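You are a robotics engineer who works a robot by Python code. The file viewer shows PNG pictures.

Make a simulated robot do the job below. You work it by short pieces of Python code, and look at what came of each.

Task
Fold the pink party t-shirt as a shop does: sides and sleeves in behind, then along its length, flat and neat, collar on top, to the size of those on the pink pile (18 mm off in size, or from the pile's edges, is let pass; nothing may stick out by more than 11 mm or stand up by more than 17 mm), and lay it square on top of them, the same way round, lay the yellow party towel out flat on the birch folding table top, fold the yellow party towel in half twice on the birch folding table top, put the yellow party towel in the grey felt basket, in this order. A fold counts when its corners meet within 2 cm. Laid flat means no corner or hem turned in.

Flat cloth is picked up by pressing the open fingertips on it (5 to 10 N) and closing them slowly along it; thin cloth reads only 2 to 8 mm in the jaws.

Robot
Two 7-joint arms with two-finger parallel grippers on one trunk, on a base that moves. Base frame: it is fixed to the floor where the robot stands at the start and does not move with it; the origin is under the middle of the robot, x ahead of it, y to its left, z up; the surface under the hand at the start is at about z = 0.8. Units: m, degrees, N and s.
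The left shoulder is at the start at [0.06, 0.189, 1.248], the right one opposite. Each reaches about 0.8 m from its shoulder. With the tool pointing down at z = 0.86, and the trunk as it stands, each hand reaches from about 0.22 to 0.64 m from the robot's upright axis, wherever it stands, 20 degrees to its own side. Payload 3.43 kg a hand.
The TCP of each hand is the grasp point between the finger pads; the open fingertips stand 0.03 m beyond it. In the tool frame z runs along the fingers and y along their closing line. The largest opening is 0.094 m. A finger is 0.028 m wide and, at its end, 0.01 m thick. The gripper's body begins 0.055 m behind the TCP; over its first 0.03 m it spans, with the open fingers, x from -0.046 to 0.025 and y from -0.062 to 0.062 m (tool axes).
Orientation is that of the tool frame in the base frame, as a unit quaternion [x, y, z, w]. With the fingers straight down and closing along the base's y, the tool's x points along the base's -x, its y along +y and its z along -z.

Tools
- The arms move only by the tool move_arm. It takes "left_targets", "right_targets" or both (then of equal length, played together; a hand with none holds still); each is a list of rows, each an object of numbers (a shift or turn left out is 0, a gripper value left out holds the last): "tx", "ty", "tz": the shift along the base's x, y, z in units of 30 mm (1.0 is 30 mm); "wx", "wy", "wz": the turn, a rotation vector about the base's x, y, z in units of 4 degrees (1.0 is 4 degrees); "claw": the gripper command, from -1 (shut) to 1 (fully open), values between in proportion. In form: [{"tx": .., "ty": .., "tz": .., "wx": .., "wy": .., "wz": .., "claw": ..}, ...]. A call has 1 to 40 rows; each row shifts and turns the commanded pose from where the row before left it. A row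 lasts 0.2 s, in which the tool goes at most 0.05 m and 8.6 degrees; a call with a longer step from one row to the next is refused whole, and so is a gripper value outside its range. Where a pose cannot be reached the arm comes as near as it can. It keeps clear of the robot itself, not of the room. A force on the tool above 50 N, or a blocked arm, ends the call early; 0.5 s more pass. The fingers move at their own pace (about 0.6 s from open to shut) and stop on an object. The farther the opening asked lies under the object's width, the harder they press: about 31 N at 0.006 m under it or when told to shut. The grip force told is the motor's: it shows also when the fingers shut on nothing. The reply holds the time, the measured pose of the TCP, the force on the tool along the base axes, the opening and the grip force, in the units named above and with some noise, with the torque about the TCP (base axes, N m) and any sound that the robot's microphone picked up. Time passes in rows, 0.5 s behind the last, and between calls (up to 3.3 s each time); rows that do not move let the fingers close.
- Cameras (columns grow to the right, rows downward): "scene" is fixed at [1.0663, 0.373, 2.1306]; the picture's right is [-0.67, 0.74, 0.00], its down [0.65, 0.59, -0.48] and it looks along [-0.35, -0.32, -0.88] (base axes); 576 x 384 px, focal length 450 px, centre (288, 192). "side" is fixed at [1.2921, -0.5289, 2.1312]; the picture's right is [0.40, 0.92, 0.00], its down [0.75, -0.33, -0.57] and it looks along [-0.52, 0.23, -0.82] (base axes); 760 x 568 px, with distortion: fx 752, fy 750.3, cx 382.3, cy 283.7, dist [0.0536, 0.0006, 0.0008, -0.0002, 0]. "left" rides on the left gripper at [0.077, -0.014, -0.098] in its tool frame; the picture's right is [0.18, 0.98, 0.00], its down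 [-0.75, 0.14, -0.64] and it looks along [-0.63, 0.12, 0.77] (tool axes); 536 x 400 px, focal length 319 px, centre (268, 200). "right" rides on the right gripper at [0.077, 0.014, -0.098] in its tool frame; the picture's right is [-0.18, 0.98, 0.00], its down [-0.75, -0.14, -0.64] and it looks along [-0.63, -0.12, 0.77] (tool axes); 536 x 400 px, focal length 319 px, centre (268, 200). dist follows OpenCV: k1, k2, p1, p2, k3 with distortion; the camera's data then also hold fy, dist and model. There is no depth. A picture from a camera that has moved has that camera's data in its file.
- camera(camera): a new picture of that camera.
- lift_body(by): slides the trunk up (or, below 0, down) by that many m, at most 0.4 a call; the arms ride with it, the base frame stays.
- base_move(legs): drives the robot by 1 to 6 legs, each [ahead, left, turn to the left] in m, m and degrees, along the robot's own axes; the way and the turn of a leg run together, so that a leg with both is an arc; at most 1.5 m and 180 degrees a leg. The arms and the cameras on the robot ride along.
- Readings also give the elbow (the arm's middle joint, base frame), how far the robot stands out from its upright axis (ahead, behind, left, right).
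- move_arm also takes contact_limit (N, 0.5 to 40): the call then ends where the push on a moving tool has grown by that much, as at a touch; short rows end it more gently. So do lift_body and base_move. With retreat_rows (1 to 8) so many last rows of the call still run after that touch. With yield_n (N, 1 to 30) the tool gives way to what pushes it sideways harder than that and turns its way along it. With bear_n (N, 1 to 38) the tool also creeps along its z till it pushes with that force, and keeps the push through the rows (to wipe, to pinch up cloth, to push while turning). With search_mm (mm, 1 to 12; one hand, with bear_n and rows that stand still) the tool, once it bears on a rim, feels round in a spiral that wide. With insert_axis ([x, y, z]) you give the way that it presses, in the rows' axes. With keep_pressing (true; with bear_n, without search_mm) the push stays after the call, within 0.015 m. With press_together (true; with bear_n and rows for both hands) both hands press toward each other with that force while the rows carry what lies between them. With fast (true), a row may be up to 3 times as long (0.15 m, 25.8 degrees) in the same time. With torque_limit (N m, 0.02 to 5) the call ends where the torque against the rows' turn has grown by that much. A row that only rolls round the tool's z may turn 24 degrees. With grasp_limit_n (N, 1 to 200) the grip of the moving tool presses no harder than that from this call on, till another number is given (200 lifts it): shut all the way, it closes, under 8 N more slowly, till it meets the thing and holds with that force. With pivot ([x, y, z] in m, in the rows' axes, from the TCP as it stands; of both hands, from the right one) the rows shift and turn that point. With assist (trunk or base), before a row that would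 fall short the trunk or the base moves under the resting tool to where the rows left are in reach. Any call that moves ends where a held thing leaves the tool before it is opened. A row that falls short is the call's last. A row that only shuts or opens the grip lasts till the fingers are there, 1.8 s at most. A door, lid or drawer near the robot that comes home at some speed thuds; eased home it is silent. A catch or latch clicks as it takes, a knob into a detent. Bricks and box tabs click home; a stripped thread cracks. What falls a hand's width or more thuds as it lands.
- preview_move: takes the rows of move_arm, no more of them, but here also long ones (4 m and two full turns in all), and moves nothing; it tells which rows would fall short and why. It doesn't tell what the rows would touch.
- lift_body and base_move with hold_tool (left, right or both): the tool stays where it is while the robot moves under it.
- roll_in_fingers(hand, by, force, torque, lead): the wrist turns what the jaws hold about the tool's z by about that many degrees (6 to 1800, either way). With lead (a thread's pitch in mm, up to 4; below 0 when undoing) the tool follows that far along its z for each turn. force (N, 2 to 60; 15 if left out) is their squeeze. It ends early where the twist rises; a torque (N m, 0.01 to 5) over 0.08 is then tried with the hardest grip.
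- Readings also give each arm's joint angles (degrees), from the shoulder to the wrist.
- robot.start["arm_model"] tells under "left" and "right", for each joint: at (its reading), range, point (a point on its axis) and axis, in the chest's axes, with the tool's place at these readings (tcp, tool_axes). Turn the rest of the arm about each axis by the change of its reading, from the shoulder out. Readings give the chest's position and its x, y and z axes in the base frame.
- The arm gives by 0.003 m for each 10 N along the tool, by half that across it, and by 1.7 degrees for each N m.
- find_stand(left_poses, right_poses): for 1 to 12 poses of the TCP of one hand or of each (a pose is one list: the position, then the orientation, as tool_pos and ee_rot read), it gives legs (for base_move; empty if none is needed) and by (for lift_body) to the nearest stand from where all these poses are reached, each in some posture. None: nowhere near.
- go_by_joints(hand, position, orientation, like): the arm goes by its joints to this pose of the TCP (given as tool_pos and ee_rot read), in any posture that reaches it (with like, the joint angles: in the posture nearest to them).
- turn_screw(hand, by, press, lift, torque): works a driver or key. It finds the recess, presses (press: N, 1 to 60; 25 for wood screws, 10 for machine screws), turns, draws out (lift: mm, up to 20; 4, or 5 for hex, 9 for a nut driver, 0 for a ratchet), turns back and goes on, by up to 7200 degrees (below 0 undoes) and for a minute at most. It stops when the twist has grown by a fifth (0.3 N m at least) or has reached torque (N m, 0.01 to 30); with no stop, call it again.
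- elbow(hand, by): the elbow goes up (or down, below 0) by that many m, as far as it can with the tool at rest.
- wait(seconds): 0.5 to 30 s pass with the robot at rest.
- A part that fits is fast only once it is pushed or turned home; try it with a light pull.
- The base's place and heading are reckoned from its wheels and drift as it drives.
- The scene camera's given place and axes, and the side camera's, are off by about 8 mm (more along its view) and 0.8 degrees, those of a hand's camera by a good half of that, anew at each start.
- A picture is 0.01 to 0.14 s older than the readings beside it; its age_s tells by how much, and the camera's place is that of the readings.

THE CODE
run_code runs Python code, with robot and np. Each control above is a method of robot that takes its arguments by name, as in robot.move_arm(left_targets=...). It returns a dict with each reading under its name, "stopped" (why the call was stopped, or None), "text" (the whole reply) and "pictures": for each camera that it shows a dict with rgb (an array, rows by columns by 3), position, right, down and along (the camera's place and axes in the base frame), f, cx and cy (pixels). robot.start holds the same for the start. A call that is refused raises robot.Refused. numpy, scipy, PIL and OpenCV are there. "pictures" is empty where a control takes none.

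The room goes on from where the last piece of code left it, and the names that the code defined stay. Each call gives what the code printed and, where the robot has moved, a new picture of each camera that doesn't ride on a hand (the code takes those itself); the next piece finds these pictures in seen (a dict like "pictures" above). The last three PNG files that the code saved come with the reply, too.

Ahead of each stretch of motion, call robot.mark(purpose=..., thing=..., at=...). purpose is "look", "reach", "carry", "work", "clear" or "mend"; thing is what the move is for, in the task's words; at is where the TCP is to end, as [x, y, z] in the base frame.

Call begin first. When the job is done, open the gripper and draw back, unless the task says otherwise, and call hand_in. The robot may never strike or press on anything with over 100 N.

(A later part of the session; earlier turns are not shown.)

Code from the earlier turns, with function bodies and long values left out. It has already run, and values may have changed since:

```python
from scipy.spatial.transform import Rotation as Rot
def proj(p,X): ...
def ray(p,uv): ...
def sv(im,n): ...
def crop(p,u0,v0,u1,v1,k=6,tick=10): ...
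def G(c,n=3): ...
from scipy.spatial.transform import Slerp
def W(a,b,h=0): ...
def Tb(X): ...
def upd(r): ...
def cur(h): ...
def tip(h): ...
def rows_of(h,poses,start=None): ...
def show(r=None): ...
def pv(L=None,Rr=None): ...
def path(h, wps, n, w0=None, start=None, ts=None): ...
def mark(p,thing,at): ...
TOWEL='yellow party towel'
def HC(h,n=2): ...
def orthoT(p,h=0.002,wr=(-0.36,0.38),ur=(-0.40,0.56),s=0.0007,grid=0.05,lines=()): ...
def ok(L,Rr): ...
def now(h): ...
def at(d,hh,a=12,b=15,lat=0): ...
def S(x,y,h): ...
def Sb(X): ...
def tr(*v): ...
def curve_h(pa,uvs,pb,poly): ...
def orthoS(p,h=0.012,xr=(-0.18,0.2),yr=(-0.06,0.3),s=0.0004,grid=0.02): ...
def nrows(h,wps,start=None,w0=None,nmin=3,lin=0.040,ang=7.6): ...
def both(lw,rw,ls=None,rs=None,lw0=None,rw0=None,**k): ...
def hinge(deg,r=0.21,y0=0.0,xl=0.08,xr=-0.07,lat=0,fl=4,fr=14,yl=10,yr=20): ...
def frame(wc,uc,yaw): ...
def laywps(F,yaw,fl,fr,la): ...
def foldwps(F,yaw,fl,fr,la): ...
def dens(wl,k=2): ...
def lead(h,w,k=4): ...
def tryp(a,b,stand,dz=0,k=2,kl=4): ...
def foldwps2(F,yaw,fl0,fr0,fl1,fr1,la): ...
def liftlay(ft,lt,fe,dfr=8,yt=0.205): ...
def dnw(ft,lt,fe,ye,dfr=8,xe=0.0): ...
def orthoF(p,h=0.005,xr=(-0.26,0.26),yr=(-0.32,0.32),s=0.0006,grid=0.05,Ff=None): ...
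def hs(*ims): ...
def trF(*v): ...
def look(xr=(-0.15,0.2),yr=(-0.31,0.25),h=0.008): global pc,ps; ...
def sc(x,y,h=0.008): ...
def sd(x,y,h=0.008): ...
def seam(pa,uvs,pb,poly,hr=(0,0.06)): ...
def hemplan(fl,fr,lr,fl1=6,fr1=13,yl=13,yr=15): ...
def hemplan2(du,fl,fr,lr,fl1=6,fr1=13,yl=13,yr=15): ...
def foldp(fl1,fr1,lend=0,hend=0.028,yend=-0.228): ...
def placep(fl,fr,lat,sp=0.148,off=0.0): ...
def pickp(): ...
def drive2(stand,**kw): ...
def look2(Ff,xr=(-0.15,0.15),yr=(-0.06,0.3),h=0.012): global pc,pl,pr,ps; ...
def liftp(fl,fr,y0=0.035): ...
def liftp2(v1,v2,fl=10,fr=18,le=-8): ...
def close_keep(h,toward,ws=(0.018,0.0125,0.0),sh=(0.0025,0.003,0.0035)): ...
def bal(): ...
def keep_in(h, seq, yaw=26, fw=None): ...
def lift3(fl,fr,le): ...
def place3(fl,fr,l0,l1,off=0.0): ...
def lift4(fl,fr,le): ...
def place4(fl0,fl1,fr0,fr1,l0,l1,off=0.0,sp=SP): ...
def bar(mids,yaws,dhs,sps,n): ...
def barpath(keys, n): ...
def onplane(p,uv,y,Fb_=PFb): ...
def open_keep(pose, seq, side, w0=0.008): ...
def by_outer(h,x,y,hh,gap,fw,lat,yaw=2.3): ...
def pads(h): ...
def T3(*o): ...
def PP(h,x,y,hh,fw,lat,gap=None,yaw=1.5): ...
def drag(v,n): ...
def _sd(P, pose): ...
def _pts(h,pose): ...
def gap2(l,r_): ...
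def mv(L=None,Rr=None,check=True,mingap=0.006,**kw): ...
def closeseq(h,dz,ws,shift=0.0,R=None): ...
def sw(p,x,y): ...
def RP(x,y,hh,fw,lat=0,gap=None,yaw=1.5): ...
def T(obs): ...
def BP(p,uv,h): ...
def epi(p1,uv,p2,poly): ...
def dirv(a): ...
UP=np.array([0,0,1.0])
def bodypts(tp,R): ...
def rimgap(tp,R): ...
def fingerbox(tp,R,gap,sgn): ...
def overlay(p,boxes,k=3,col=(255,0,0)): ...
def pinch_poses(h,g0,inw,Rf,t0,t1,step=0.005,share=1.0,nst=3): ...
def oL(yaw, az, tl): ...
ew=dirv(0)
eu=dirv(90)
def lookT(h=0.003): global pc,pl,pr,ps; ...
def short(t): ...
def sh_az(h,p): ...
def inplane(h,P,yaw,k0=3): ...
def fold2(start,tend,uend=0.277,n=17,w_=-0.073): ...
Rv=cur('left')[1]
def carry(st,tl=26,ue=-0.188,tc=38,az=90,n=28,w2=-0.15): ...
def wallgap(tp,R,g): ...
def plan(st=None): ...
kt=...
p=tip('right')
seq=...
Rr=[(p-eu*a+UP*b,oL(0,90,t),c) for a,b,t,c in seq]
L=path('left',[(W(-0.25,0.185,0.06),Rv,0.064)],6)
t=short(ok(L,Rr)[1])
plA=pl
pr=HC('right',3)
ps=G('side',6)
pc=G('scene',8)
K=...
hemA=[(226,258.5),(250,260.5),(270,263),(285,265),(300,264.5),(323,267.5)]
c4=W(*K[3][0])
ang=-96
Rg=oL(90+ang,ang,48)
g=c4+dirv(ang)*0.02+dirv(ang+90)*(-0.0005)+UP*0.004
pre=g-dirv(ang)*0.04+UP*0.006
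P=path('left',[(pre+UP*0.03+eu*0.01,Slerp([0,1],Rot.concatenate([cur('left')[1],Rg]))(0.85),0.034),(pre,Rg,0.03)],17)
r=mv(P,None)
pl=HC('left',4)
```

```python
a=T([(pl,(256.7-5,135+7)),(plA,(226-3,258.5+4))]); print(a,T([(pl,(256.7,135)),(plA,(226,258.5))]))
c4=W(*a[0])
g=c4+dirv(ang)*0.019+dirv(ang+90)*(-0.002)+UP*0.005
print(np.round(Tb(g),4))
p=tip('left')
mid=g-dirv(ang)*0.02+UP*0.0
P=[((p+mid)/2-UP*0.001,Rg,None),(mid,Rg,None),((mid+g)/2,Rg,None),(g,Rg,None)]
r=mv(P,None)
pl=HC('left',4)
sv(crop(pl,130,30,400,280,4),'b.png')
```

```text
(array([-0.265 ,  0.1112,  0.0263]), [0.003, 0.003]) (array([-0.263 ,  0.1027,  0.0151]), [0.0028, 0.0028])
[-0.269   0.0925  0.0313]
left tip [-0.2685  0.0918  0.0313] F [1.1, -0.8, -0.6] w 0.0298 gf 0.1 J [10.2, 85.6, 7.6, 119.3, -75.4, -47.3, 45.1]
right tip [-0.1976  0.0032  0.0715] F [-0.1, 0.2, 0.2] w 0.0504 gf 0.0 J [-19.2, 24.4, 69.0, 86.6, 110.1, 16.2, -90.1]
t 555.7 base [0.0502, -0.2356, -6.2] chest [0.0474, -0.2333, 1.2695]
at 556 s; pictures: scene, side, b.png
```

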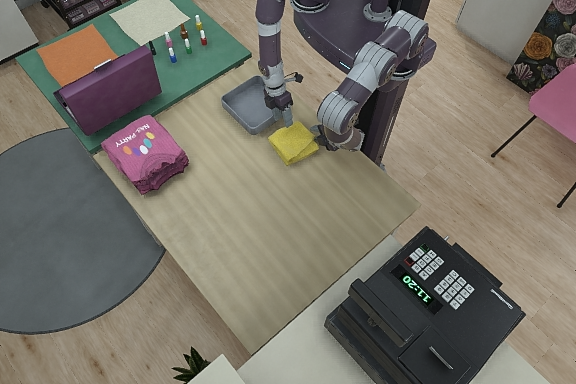

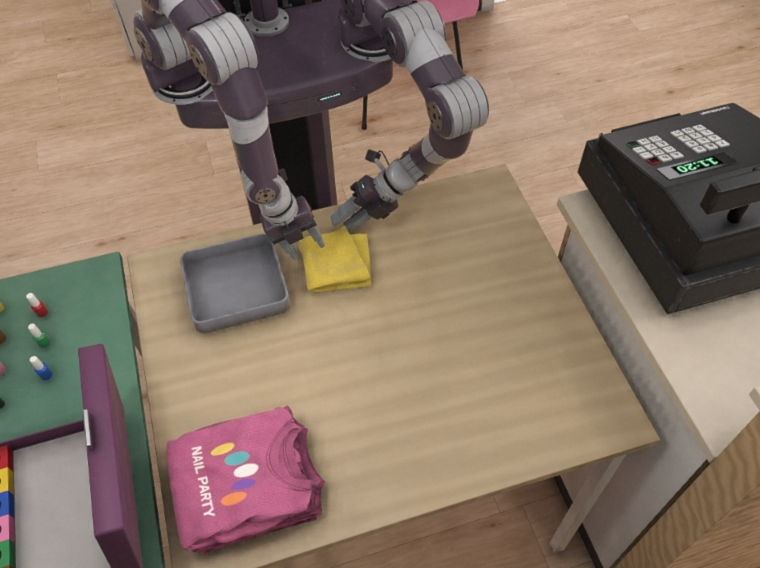

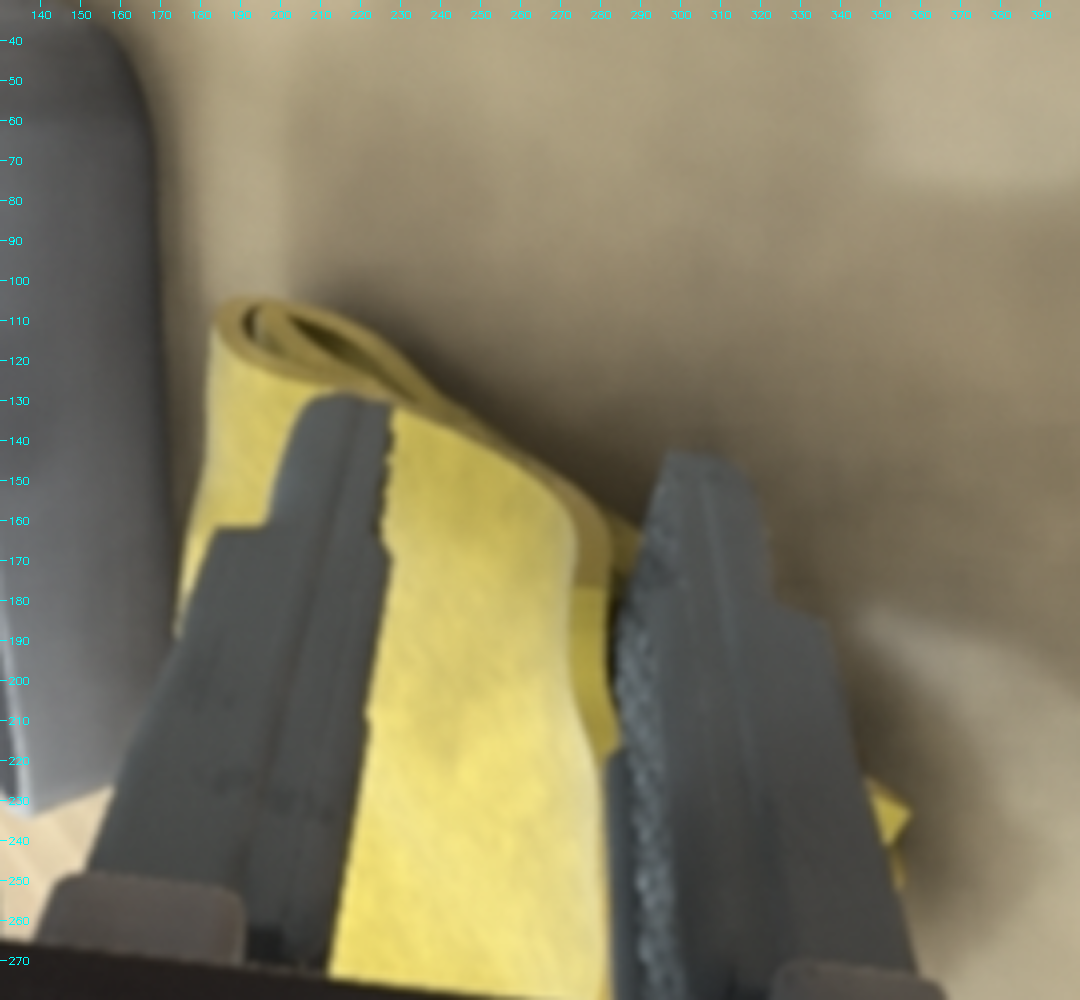

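```python
plB=pl
p0=tip('left'); R_=cur('left')[1]
for y in (0.009,0.011,0.013):
    t_,v_=ray(pl,(277-5,177+7)); a=R_.inv().apply(t_-p0); d=R_.inv().apply(v_[0]); print(np.round(a+d*(y-a[1])/d[1],4))
zf=R_.apply([0,0,1])
P=[(p0+zf*0.003,R_,0.024),(p0+zf*0.004+dirv(ang)*0.001,R_,0.016),(p0+zf*0.004+dirv(ang)*0.001,R_,0.0),(p0+zf*0.004+dirv(ang)*0.001,R_,None)]
r=upd(robot.move_arm(left_targets=rows_of('left',P),grasp_limit_n=12)); show(r); print(r['stopped'])
pl=HC('left',4)
sv(crop(pl,130,30,400,280,4),'b.png')
```

```text
[-0.0113  0.009   0.    ]
[-0.0214  0.011   0.0138]
[-0.0315  0.013   0.0275]
left tip [-0.2685  0.0881  0.0283] F [0.8, -0.9, -0.7] w 0.0027 gf 13.2 J [9.0, 86.1, 7.8, 118.7, -74.5, -47.8, 45.3]
right tip [-0.1977  0.0034  0.0715] F [0.0, 0.2, 0.4] w 0.0504 gf 0.1 J [-19.2, 24.4, 69.0, 86.6, 110.1, 16.2, -90.1]
t 557.9 base [0.0501, -0.2356, -6.2] chest [0.0475, -0.233, 1.2695]
None
at 558 s; pictures: scene, side, b.png
```

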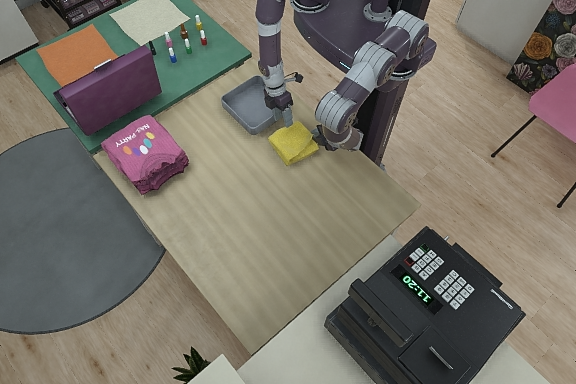

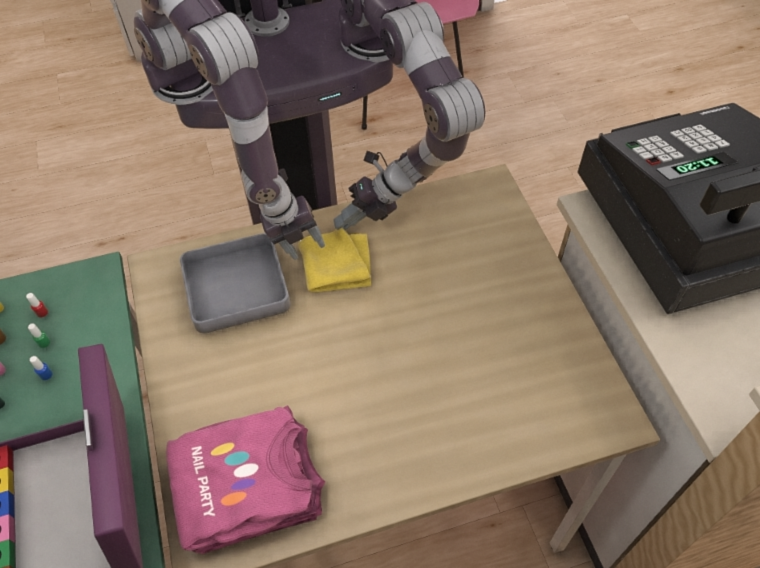

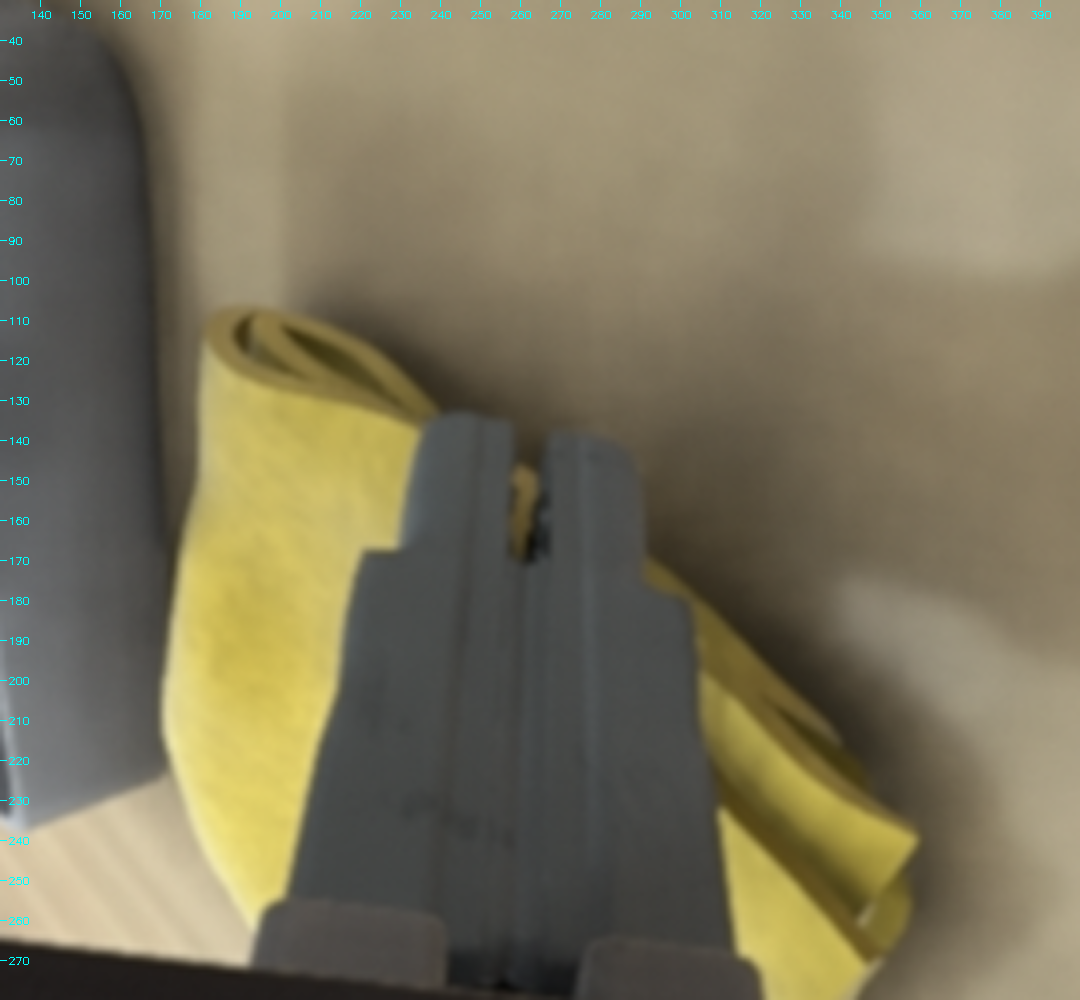

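```python
p0=tip('left')
wp=[(p0+eu*0.016+ew*0.006+UP*0.005,oL(-8,-98,49),None),(p0+eu*0.027+ew*0.018+UP*0.006,oL(-12,-102,50),None),(p0+eu*0.031+ew*0.030+UP*0.004,oL(-16,-106,50),None)]
P=path('left',wp,8)
mark('mend',TOWEL,wp[-1][0])
r=mv(P,None); print(r['stopped'])
pr=HC('right',3); ps=G('side',6); pc=G('scene',8); pl=HC('left',4)
sv(hs(orthoT(ps,0.012,**kt),orthoT(pc,0.012,**kt)),'a.png'); sv(crop(pl,100,30,400,280,4),'b.png')
```

```text
left tip [-0.2395  0.1186  0.0323] F [0.9, -1.2, -0.6] w 0.0027 gf 13.7 J [13.4, 86.7, 0.1, 112.2, -102.6, -42.9, 65.1]
right tip [-0.1977  0.0034  0.0715] F [0.0, -0.1, 0.5] w 0.0504 gf 0.1 J [-19.2, 24.4, 69.0, 86.6, 110.1, 16.2, -90.1]
t 560.0 base [0.0501, -0.2356, -6.2] chest [0.0476, -0.233, 1.2695]
None
at 560 s; pictures: scene, side, a.png, b.png
```

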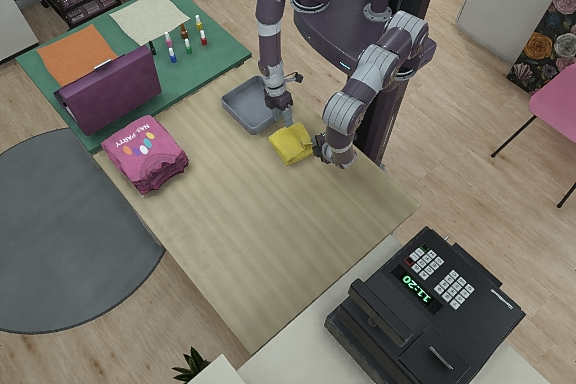

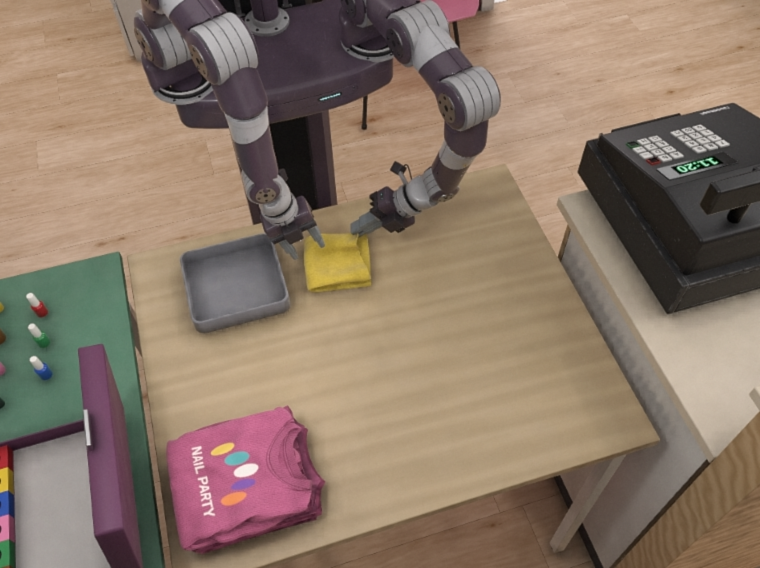

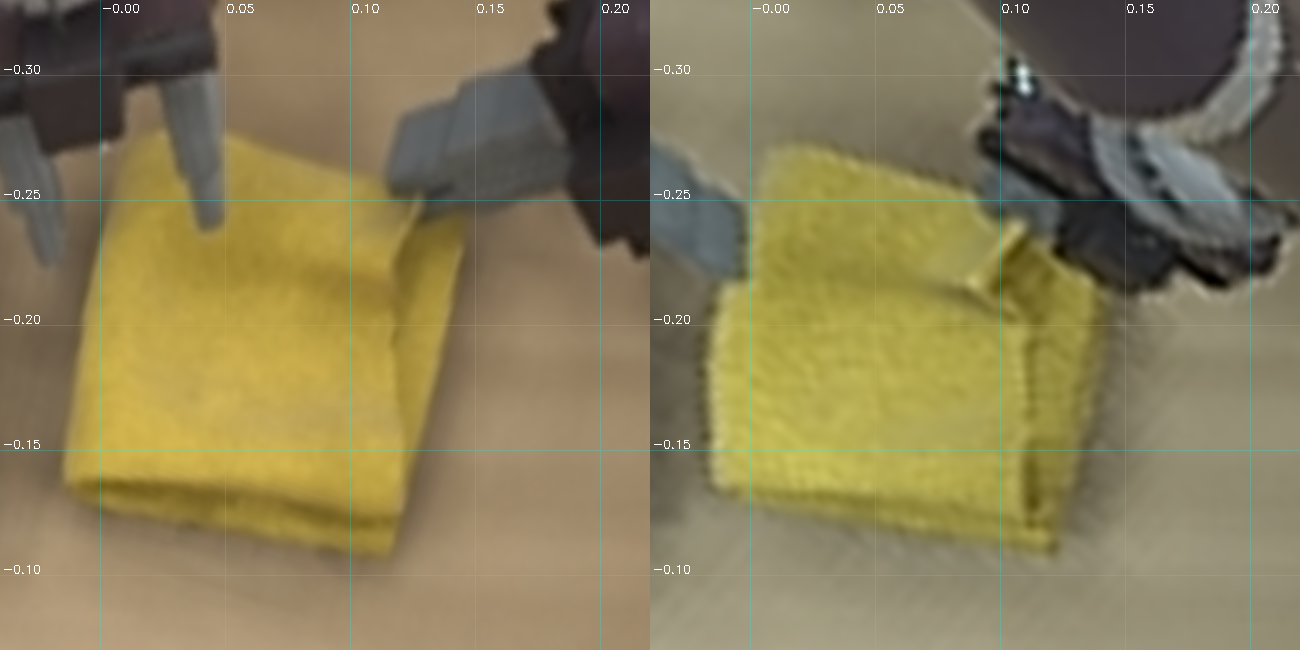

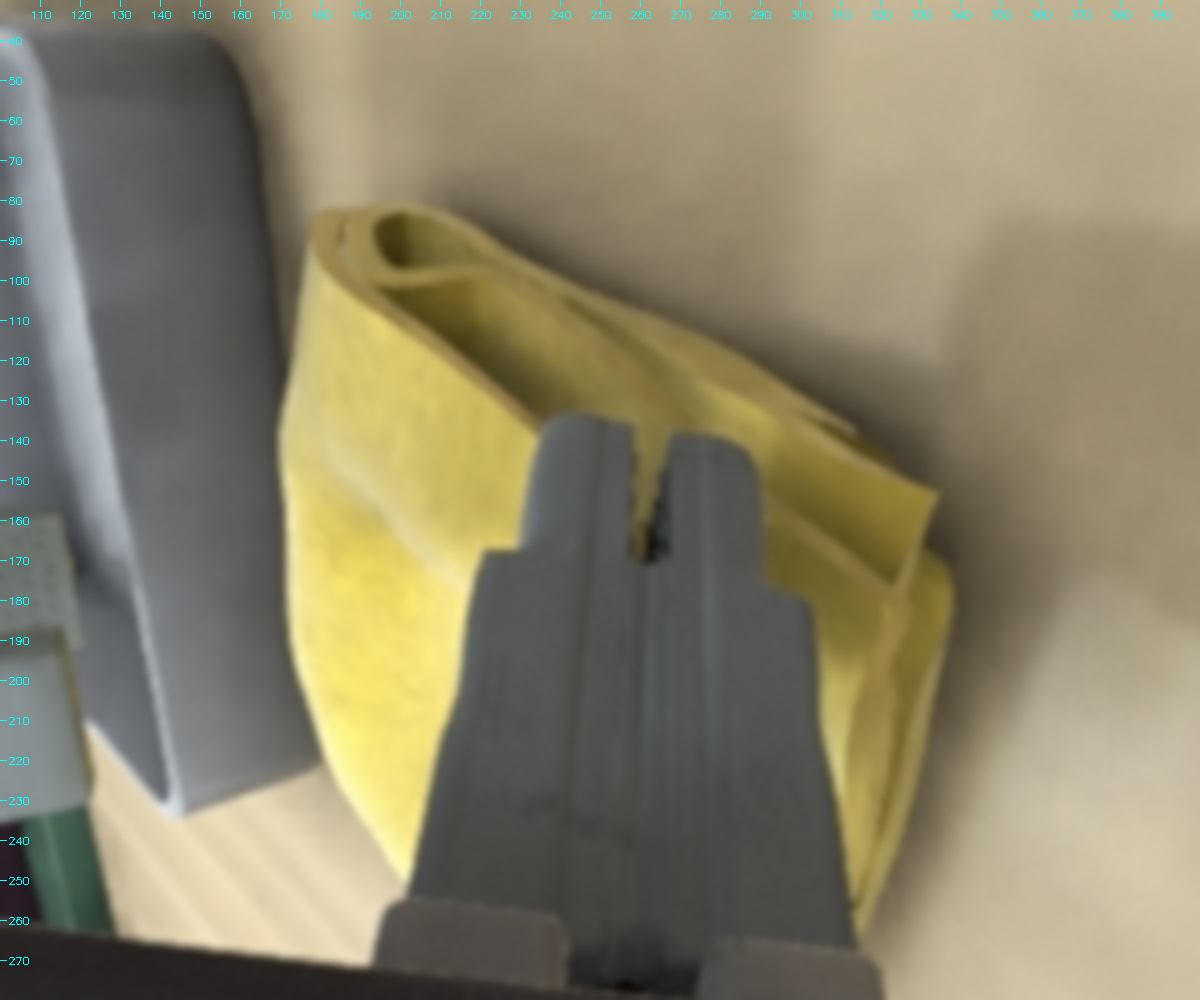

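```python
p0=tip('left'); R_=cur('left')[1]; ax=dirv(78)
def rl(a): return Rot.from_rotvec(ax*np.radians(a))*R_
wp=[(W(-0.232,0.114,0.055),rl(12),None),(W(-0.208,0.101,0.082),rl(26),None)]
P1=path('left',wp,7)
t=short(pv(P1,None)['text']); print(t,round(min(gap2(a,(tip('right'),cur('right')[1])) for a in P1),3))
mark('mend',TOWEL,wp[-1][0])
r=mv(P1,None); print(r['stopped'])
pr=HC('right',3); ps=G('side',6); pc=G('scene',8); pl=HC('left',4)
sv(hs(crop(ps,290,195,400,305,7),crop(pc,260,110,335,175,11)),'a.png'); sv(crop(pl,100,30,400,280,4),'b.png'); sv(crop(pr,150,0,536,260,3),'c.png')
```

```text
every row is in reach 0.057
left tip [-0.2077  0.1009  0.0824] F [1.0, -0.6, -1.0] w 0.0027 gf 13.2 J [4.6, 84.9, -8.3, 104.1, -130.1, -55.6, 120.8]
right tip [-0.1976  0.0032  0.0715] F [0.2, 0.2, 0.2] w 0.0504 gf 0.0 J [-19.3, 24.3, 69.1, 86.6, 110.2, 16.2, -90.2]
t 561.7 base [0.0501, -0.2356, -6.2] chest [0.0478, -0.2332, 1.2695]
None
at 562 s; pictures: scene, side, a.png, b.png, c.png
```

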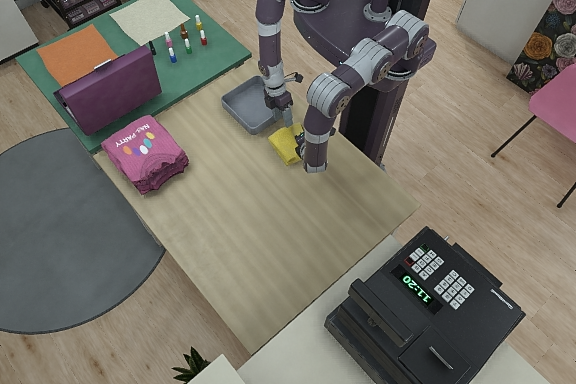

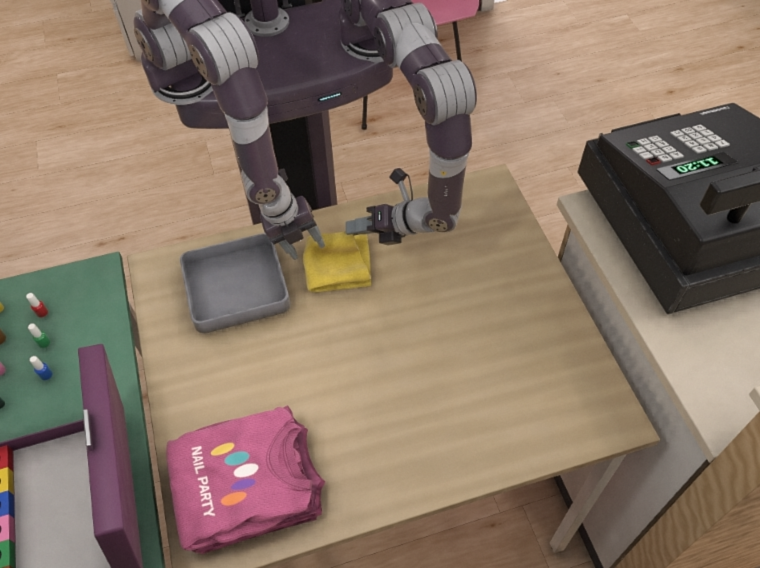

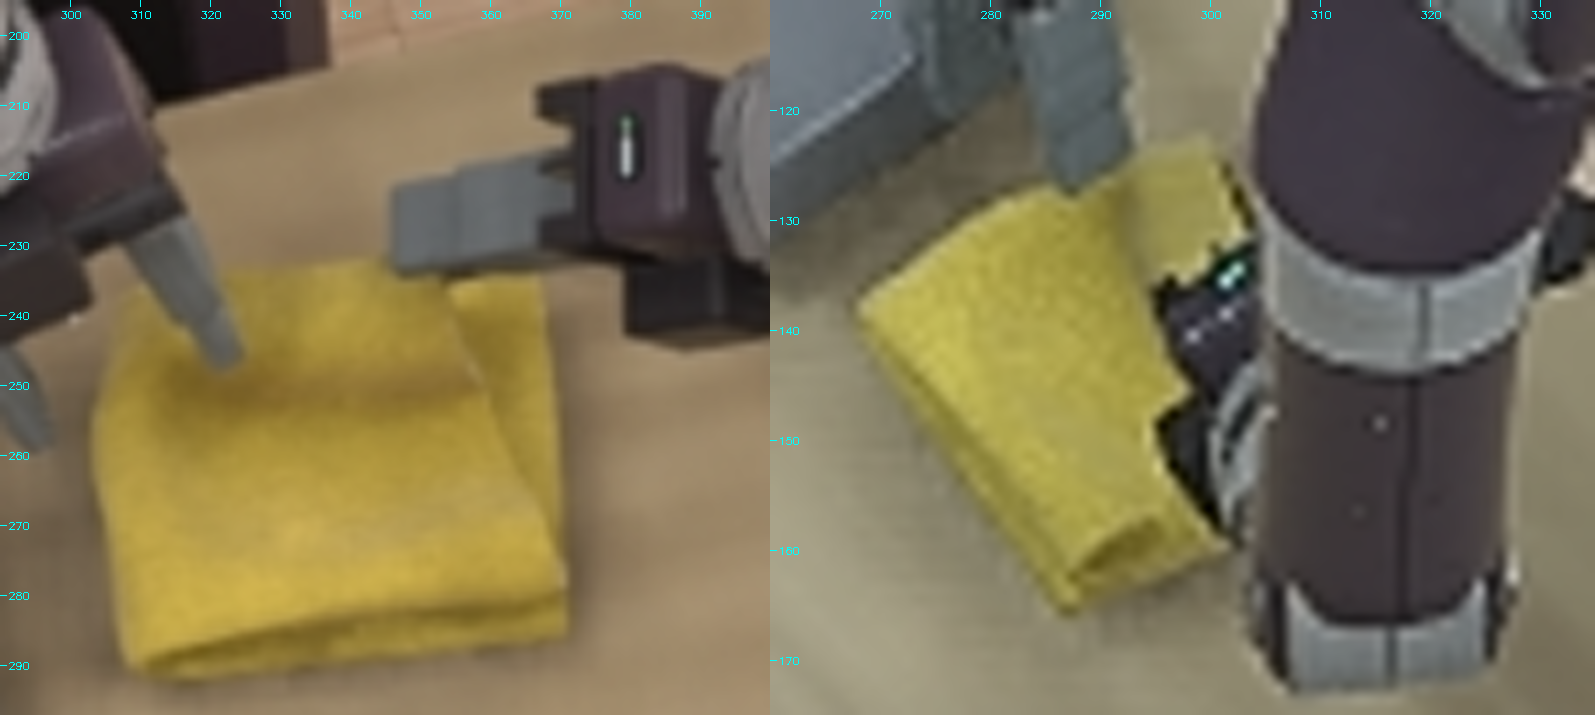

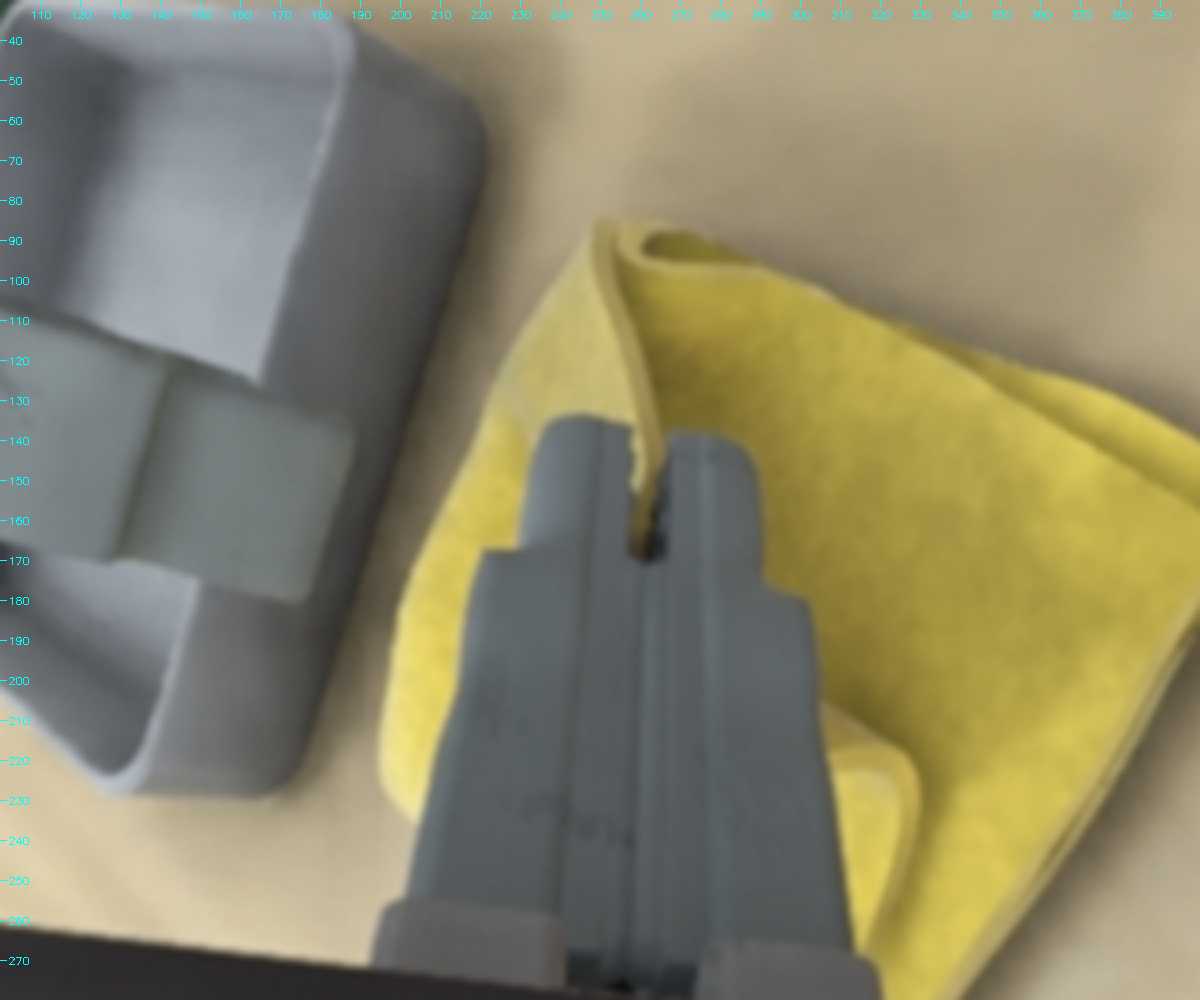

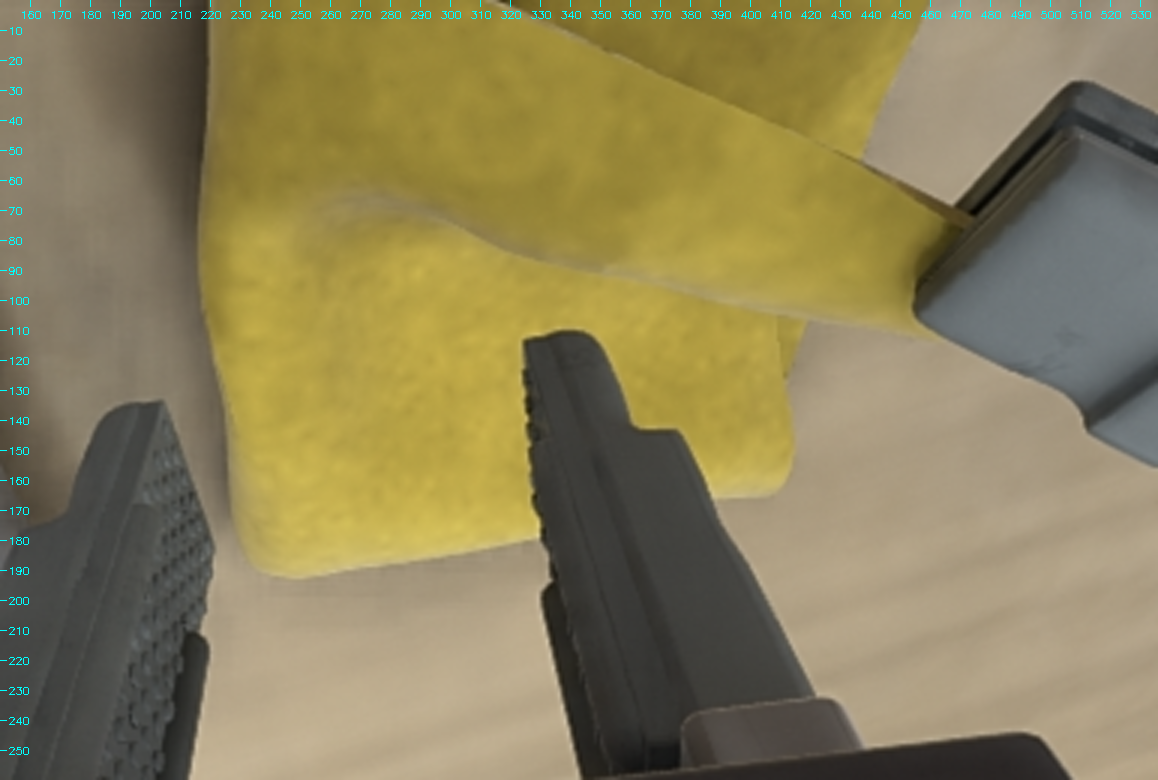

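```python
wp=[(W(-0.229,0.113,0.055),rl(12),None),(W(-0.2395,0.1186,0.030),R_,None)]
P1=path('left',wp,6)
Rq=oL(-16,-106,50); pq=wp[-1][0]
P2=[(pq+UP*0.002,Rq,0.013),(pq+eu*0.004+UP*0.005,Rq,0.024),(pq+eu*0.014+UP*0.007,Rq,0.028),(pq+eu*0.028+ew*0.006+UP*0.010,Rq,0.03)]
Rg=oL(-8,-98,52)
P3=path('left',[(W(-0.2,0.153,0.042),Rg,0.03),(W(-0.165,0.146,0.04),Rg,0.03)],4,start=P2[-1],w0=0.03)
print(short(pv(P1+P2+P3,None)['text']))
mark('mend',TOWEL,P3[-1][0])
r=mv(P1+P2+P3,None); print(r['stopped'])
pr=HC('right',3); ps=G('side',6); pc=G('scene',8); pl=HC('left',4)
sv(hs(orthoT(ps,0.018,**kt),orthoT(pc,0.018,**kt)),'a.png'); sv(crop(pl,100,0,400,280,4),'b.png'); sv(crop(pr,150,0,536,260,3),'c.png')
```

```text
every row is in reach
left tip [-0.1647  0.1456  0.0397] F [1.0, -0.7, -0.6] w 0.0309 gf 0.0 J [17.7, 87.2, -2.9, 102.2, -111.6, -49.6, 82.5]
right tip [-0.1974  0.0034  0.0714] F [0.3, 0.2, 0.2] w 0.0504 gf 0.1 J [-19.3, 24.3, 69.1, 86.6, 110.2, 16.2, -90.2]
t 564.9 base [0.0502, -0.2356, -6.2] chest [0.048, -0.2332, 1.2695]
None
at 565 s; pictures: scene, side, a.png, b.png, c.png
```

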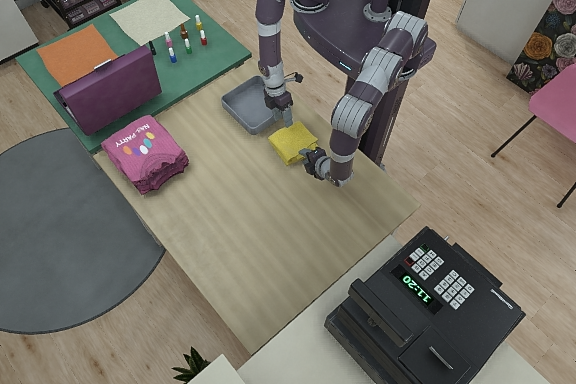

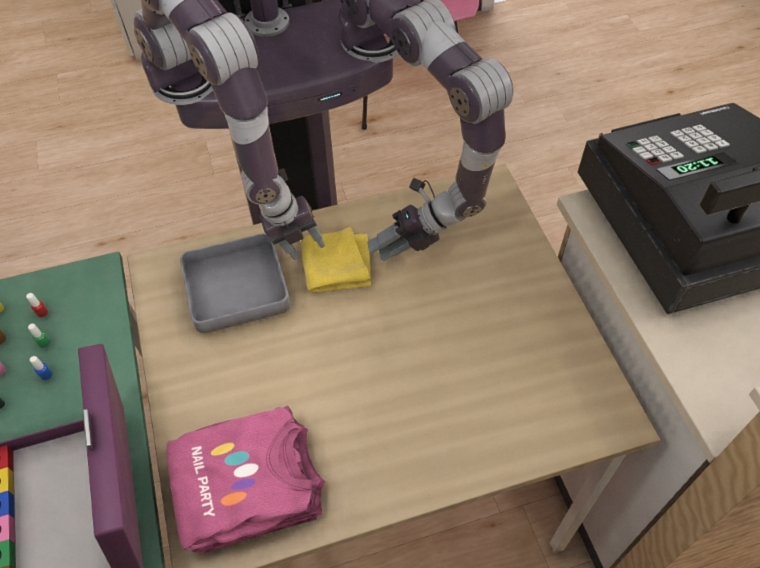

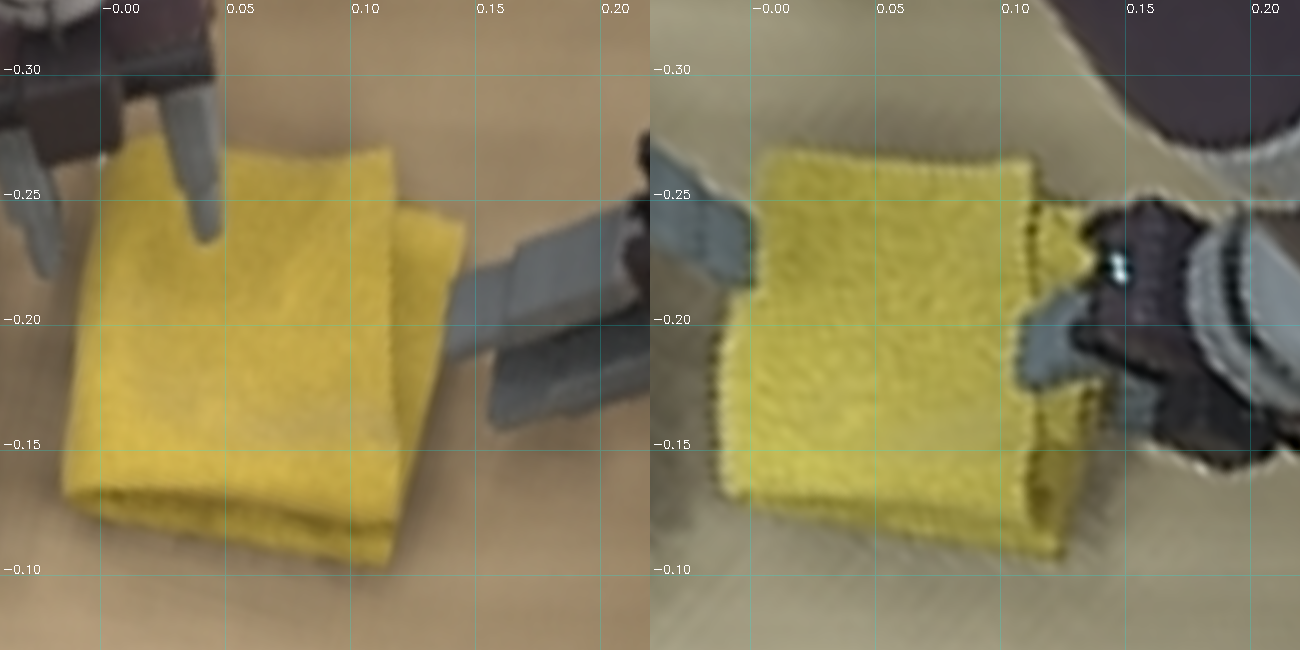

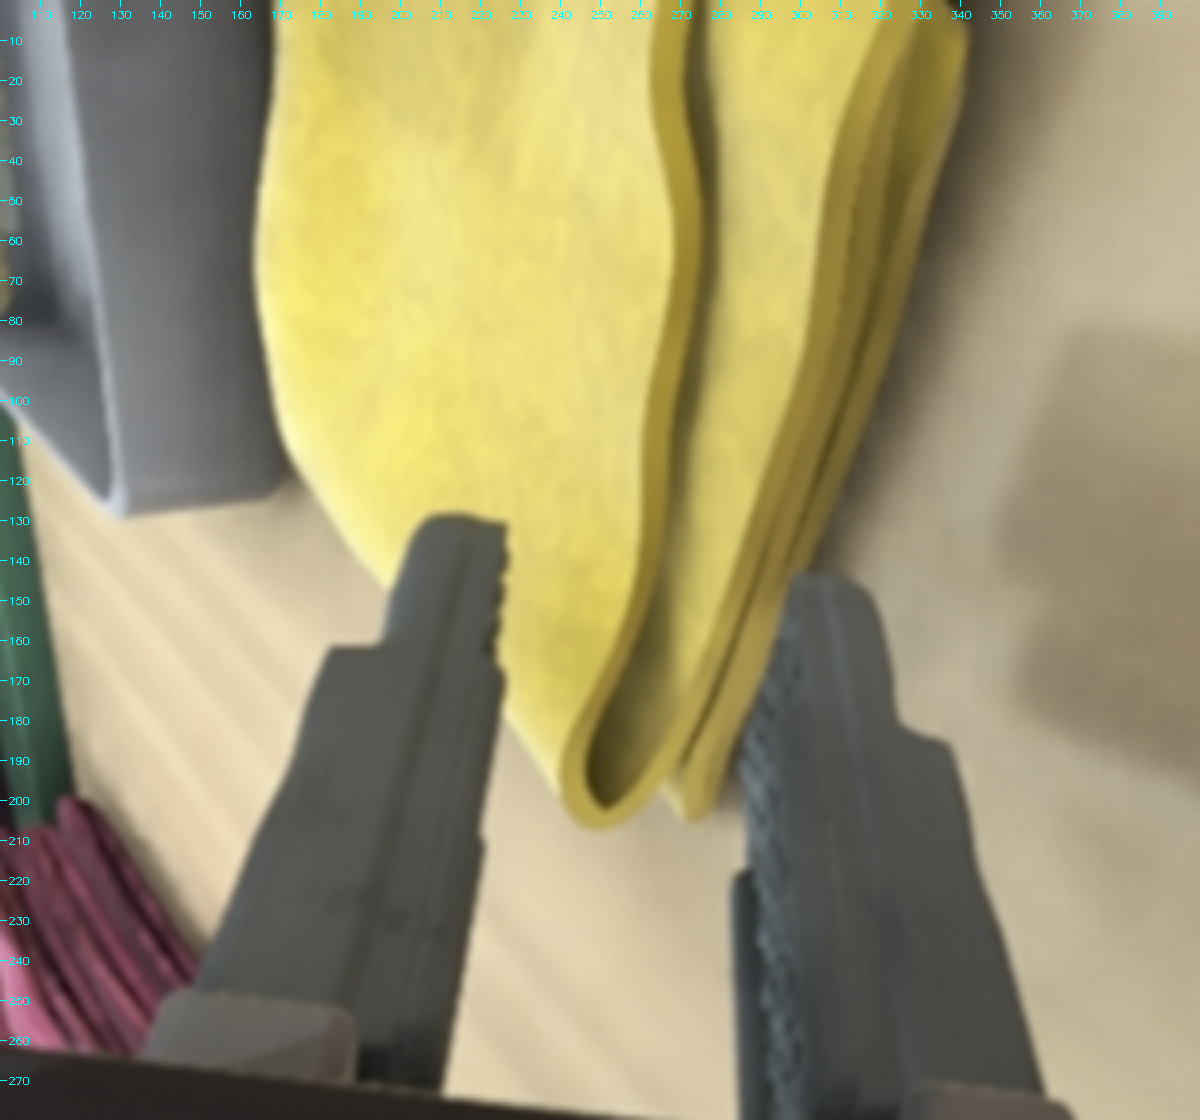

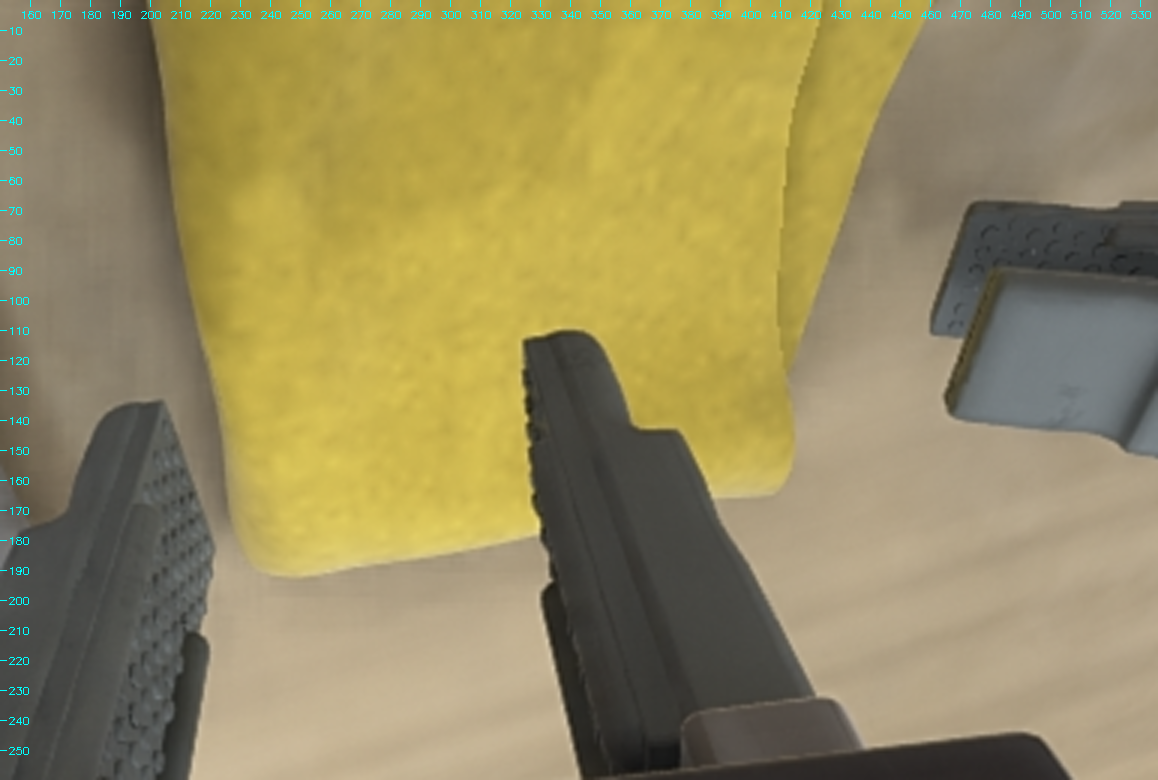

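```python
plC=pl
Rg=cur('left')[1]
q=W(-0.167,0.122,0.036)
r=mv(path('left',[(q,Rg,0.03)],3),None)
pl=HC('left',4)
sv(hs(crop(pl,200,0,370,260,4),crop(plC,200,0,370,260,4)),'b.png')
```

```text
left tip [-0.1674  0.1226  0.0361] F [0.7, -0.7, -0.4] w 0.0309 gf 0.0 J [13.9, 87.2, -1.8, 102.8, -106.1, -49.5, 80.0]
right tip [-0.1975  0.0033  0.0715] F [0.4, 0.3, 0.1] w 0.0504 gf 0.0 J [-19.2, 24.4, 69.0, 86.6, 110.1, 16.2, -90.1]
t 565.8 base [0.0501, -0.2356, -6.2] chest [0.0478, -0.2331, 1.2695]
at 566 s; pictures: scene, side, b.png
```

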